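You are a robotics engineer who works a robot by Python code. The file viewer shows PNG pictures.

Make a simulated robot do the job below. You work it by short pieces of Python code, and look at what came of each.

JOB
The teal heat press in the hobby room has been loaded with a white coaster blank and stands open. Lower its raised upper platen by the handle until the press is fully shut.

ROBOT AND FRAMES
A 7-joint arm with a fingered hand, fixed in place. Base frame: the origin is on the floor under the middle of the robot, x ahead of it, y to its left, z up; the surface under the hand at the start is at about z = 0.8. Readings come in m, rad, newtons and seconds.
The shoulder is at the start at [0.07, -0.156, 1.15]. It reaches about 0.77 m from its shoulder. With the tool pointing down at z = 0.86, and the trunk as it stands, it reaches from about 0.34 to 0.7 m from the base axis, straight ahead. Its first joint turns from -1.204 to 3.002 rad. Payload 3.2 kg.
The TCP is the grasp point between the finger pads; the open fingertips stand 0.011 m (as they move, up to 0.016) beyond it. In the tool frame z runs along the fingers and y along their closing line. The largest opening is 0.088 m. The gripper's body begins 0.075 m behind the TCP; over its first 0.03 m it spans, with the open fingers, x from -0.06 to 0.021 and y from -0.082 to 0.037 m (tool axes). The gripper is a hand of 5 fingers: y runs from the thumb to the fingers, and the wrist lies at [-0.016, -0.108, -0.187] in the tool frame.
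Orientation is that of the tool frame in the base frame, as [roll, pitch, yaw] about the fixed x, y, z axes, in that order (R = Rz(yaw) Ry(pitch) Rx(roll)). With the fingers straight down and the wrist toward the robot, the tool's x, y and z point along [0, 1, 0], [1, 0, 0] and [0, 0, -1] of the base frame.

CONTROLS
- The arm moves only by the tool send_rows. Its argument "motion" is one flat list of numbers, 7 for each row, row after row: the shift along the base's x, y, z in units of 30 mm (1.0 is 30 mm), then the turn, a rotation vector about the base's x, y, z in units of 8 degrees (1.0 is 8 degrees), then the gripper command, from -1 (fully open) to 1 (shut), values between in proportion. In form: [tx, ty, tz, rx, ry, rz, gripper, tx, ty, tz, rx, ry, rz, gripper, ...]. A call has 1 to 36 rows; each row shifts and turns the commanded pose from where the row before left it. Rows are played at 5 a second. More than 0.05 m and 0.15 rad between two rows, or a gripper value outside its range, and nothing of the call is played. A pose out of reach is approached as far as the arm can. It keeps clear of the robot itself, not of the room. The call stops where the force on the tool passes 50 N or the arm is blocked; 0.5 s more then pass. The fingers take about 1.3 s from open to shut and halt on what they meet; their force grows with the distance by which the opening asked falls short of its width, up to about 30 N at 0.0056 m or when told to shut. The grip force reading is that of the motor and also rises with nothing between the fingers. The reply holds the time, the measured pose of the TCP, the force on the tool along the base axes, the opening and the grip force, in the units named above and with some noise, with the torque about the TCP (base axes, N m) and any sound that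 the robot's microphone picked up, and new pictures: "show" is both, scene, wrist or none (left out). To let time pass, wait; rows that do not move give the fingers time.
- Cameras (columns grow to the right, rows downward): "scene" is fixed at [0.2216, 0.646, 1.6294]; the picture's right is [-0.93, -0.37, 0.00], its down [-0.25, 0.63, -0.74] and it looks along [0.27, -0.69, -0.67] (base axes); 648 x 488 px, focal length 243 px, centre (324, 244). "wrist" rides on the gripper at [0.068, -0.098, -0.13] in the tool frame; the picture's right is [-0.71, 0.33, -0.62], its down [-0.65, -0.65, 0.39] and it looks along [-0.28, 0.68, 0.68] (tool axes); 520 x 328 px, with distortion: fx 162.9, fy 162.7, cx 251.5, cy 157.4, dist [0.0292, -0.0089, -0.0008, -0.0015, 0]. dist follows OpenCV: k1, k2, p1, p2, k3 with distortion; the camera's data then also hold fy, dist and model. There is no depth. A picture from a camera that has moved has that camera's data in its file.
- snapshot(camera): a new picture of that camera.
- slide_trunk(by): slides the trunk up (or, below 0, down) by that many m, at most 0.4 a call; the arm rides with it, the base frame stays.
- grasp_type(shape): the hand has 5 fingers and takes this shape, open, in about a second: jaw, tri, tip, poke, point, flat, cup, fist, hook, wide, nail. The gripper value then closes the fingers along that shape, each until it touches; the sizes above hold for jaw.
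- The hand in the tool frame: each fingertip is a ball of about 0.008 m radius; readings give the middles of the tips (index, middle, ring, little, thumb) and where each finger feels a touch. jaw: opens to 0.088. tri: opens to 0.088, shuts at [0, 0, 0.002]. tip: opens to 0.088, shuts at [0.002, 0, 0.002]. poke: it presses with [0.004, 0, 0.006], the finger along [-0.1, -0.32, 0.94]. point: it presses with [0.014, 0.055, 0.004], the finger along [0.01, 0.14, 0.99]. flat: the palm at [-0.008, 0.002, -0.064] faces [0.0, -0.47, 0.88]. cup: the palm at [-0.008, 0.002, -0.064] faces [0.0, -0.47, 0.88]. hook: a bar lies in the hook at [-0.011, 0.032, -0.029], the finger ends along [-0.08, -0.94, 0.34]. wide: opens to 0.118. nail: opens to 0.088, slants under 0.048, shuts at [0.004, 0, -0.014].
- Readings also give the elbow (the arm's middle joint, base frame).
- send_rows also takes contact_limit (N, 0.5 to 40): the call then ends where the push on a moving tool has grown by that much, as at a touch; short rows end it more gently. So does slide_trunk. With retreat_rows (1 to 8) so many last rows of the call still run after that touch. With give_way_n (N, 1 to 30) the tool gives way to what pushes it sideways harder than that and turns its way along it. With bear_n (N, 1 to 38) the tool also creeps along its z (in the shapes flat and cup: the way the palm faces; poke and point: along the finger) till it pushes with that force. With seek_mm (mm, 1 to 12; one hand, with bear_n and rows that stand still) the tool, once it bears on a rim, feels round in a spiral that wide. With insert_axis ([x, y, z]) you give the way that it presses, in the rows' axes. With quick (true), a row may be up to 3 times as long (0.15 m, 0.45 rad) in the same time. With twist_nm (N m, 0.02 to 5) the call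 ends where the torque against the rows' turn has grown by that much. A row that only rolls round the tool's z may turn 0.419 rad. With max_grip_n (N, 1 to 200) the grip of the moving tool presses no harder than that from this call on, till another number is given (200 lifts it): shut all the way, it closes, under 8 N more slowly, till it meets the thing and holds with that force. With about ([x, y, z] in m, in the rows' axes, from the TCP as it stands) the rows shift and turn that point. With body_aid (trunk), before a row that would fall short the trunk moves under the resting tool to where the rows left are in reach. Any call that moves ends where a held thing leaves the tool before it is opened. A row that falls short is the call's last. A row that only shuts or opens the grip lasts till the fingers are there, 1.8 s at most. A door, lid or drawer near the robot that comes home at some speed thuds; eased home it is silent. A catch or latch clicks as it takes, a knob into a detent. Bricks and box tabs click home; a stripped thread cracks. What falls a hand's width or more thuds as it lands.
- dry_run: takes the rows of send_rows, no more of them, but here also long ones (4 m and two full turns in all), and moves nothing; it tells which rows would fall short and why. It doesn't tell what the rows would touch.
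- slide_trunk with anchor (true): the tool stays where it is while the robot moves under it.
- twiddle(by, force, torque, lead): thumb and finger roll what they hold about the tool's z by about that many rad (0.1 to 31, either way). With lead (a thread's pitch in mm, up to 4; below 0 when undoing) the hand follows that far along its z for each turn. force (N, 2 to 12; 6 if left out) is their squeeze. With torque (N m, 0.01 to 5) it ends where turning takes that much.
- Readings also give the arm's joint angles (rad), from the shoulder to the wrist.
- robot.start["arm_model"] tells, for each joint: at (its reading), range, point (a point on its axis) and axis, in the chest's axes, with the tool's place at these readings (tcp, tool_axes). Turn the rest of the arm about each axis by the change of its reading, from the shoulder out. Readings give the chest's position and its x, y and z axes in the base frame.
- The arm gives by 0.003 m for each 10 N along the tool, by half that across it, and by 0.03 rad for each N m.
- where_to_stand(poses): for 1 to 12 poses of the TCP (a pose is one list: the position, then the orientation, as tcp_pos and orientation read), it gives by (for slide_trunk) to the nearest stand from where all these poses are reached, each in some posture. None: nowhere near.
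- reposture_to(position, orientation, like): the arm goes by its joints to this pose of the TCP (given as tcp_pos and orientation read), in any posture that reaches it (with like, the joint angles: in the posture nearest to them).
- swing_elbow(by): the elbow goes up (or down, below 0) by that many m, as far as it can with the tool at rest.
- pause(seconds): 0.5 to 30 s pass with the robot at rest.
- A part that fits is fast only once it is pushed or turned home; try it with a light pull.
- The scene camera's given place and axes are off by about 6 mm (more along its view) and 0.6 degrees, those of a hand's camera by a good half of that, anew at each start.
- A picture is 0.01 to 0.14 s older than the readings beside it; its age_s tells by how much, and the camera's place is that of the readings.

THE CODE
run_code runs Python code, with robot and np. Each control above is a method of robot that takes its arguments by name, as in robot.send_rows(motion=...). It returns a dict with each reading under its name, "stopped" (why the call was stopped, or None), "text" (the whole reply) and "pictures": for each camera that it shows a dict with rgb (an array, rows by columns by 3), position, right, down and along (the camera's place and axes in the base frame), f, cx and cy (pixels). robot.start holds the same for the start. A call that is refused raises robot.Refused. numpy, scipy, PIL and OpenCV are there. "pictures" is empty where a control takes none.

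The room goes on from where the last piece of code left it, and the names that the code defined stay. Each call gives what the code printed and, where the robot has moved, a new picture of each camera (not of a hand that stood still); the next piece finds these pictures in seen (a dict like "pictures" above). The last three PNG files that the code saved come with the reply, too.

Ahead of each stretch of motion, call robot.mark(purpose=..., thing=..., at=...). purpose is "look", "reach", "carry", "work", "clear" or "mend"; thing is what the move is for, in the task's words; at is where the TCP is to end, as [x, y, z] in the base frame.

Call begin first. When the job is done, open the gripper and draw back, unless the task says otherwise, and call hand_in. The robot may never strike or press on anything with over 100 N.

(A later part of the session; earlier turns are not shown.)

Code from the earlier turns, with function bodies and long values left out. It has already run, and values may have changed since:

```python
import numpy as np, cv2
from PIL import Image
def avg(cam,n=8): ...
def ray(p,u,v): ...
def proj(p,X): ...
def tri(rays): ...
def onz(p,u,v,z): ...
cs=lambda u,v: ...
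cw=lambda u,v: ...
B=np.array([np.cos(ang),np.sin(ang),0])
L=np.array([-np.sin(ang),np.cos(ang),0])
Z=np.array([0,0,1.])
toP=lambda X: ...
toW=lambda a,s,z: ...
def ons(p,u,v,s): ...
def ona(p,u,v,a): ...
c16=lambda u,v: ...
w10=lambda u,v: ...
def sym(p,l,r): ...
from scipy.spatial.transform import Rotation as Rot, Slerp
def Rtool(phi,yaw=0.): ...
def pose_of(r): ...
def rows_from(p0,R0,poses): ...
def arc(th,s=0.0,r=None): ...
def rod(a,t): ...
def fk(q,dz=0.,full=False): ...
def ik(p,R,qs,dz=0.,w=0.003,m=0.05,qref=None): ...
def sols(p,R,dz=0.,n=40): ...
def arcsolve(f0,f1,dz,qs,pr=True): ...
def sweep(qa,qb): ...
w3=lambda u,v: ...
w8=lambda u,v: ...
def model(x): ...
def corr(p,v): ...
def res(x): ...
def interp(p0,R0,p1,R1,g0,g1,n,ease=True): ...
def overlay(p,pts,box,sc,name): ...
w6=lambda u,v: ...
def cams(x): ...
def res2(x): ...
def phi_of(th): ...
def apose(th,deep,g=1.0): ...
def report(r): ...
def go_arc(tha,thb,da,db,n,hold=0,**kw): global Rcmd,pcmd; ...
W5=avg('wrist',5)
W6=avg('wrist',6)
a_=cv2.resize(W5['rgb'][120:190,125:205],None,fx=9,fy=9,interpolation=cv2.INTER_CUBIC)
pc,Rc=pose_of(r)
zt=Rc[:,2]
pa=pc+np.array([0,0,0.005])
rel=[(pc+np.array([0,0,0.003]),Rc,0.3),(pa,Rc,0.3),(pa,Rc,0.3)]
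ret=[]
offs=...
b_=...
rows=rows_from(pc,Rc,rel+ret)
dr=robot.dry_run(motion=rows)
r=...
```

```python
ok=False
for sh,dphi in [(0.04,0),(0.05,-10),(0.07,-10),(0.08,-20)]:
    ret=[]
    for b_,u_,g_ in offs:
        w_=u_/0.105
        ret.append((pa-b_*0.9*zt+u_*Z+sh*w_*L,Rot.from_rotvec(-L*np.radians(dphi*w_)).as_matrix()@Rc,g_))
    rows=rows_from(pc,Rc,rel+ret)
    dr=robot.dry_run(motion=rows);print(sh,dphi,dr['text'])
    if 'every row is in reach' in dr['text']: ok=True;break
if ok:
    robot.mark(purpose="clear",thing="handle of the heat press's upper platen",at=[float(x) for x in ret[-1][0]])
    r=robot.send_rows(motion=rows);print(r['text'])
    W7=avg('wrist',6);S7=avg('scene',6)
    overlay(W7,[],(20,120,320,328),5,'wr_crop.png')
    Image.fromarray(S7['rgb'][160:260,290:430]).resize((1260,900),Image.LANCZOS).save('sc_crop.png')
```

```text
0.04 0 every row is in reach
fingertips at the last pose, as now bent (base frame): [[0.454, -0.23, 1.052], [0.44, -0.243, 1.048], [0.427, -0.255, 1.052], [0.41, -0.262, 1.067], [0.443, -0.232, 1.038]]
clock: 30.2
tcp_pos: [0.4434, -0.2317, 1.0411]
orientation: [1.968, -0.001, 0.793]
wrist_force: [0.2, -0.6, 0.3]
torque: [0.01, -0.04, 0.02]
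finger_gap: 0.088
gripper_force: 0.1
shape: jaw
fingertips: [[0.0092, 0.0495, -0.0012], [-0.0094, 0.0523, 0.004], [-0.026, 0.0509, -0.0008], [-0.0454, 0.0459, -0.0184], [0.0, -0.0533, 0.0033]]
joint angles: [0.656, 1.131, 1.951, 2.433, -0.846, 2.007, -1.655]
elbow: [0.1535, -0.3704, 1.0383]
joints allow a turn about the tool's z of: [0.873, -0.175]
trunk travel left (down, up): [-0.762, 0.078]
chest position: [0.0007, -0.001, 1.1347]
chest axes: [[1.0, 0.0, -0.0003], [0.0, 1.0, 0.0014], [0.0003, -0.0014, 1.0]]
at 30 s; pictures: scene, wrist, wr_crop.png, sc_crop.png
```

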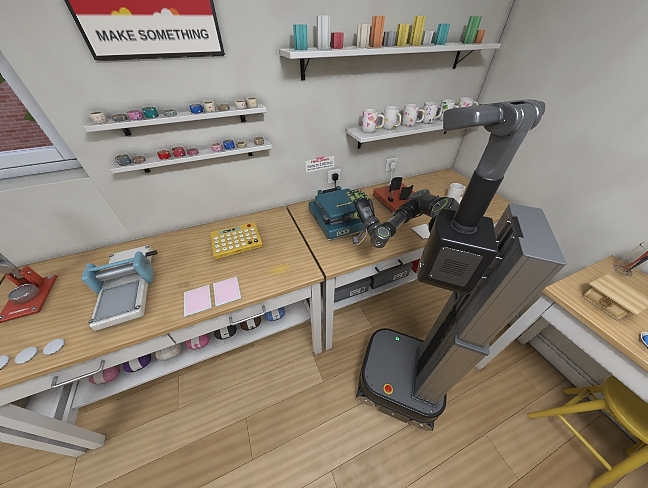

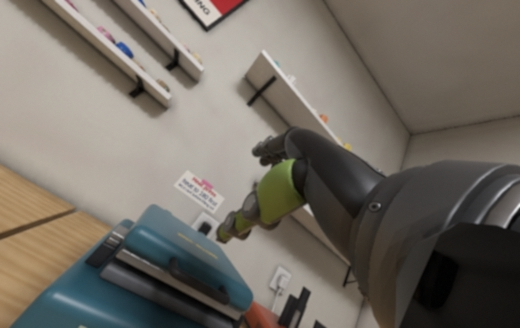

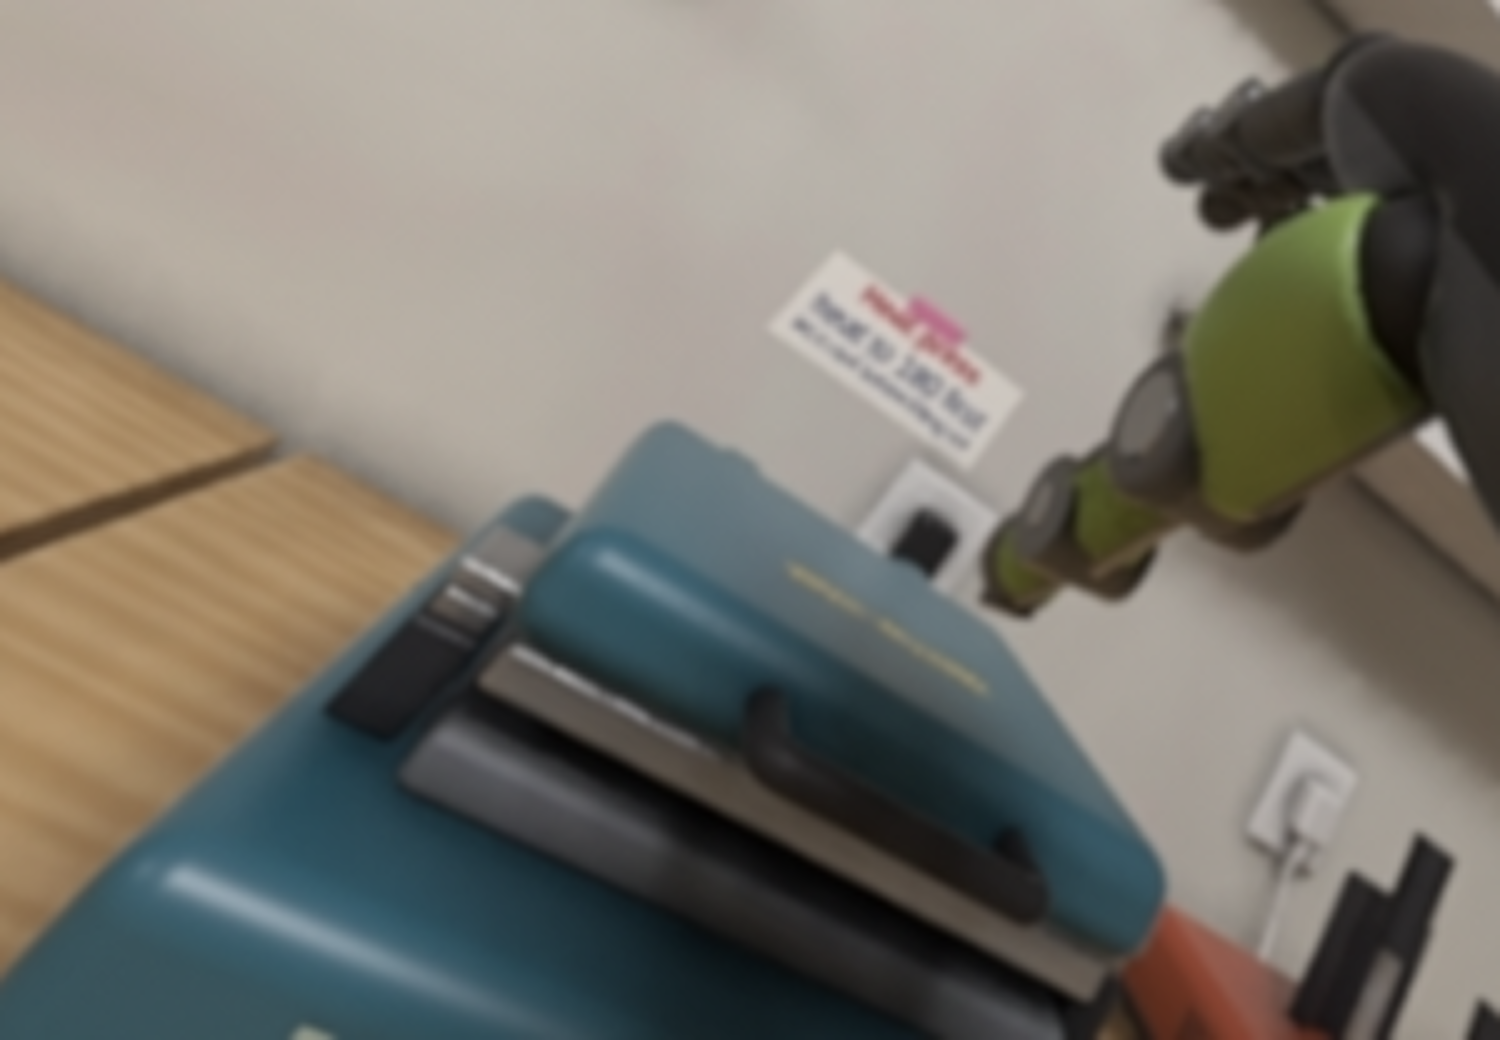

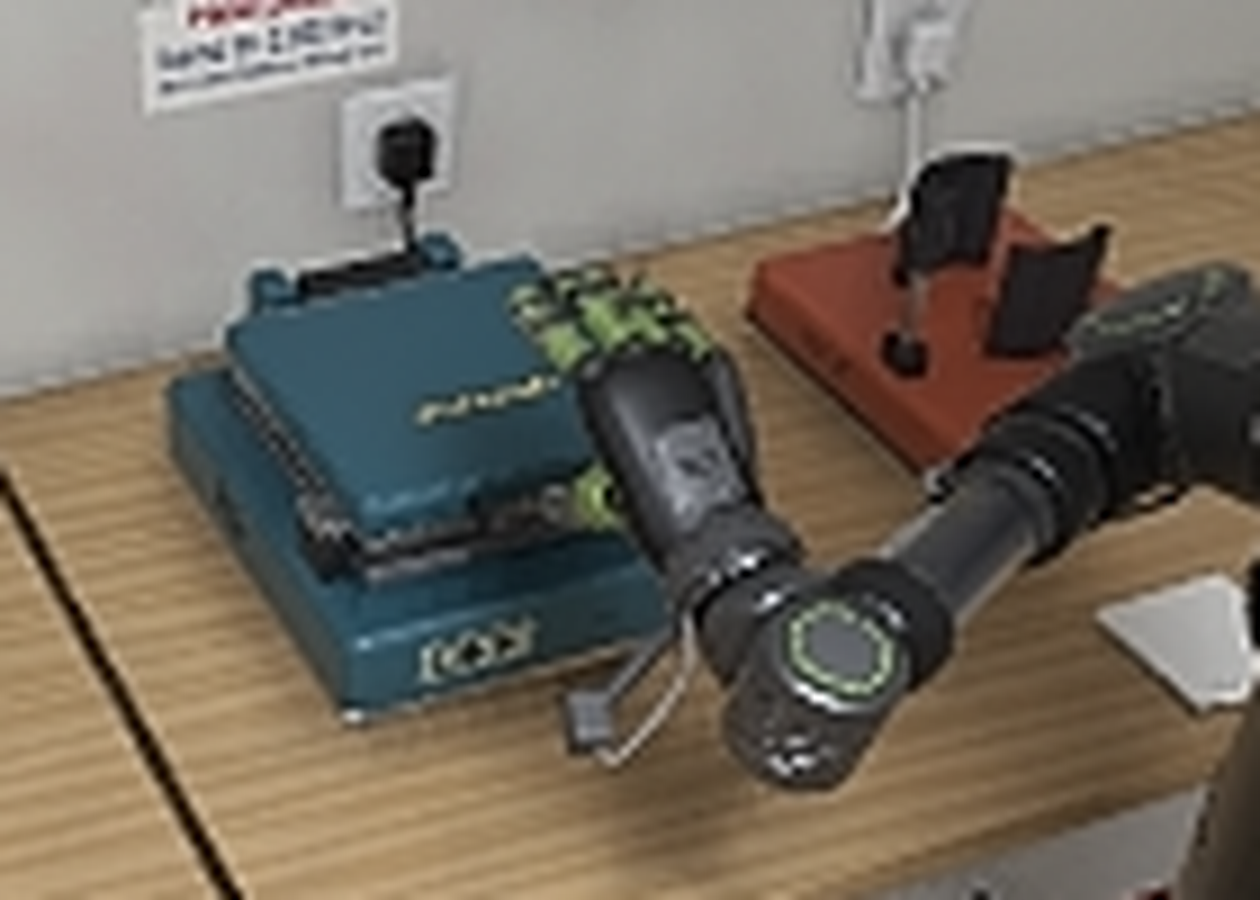

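Request:
hand_in()

```text
Handed in.
```

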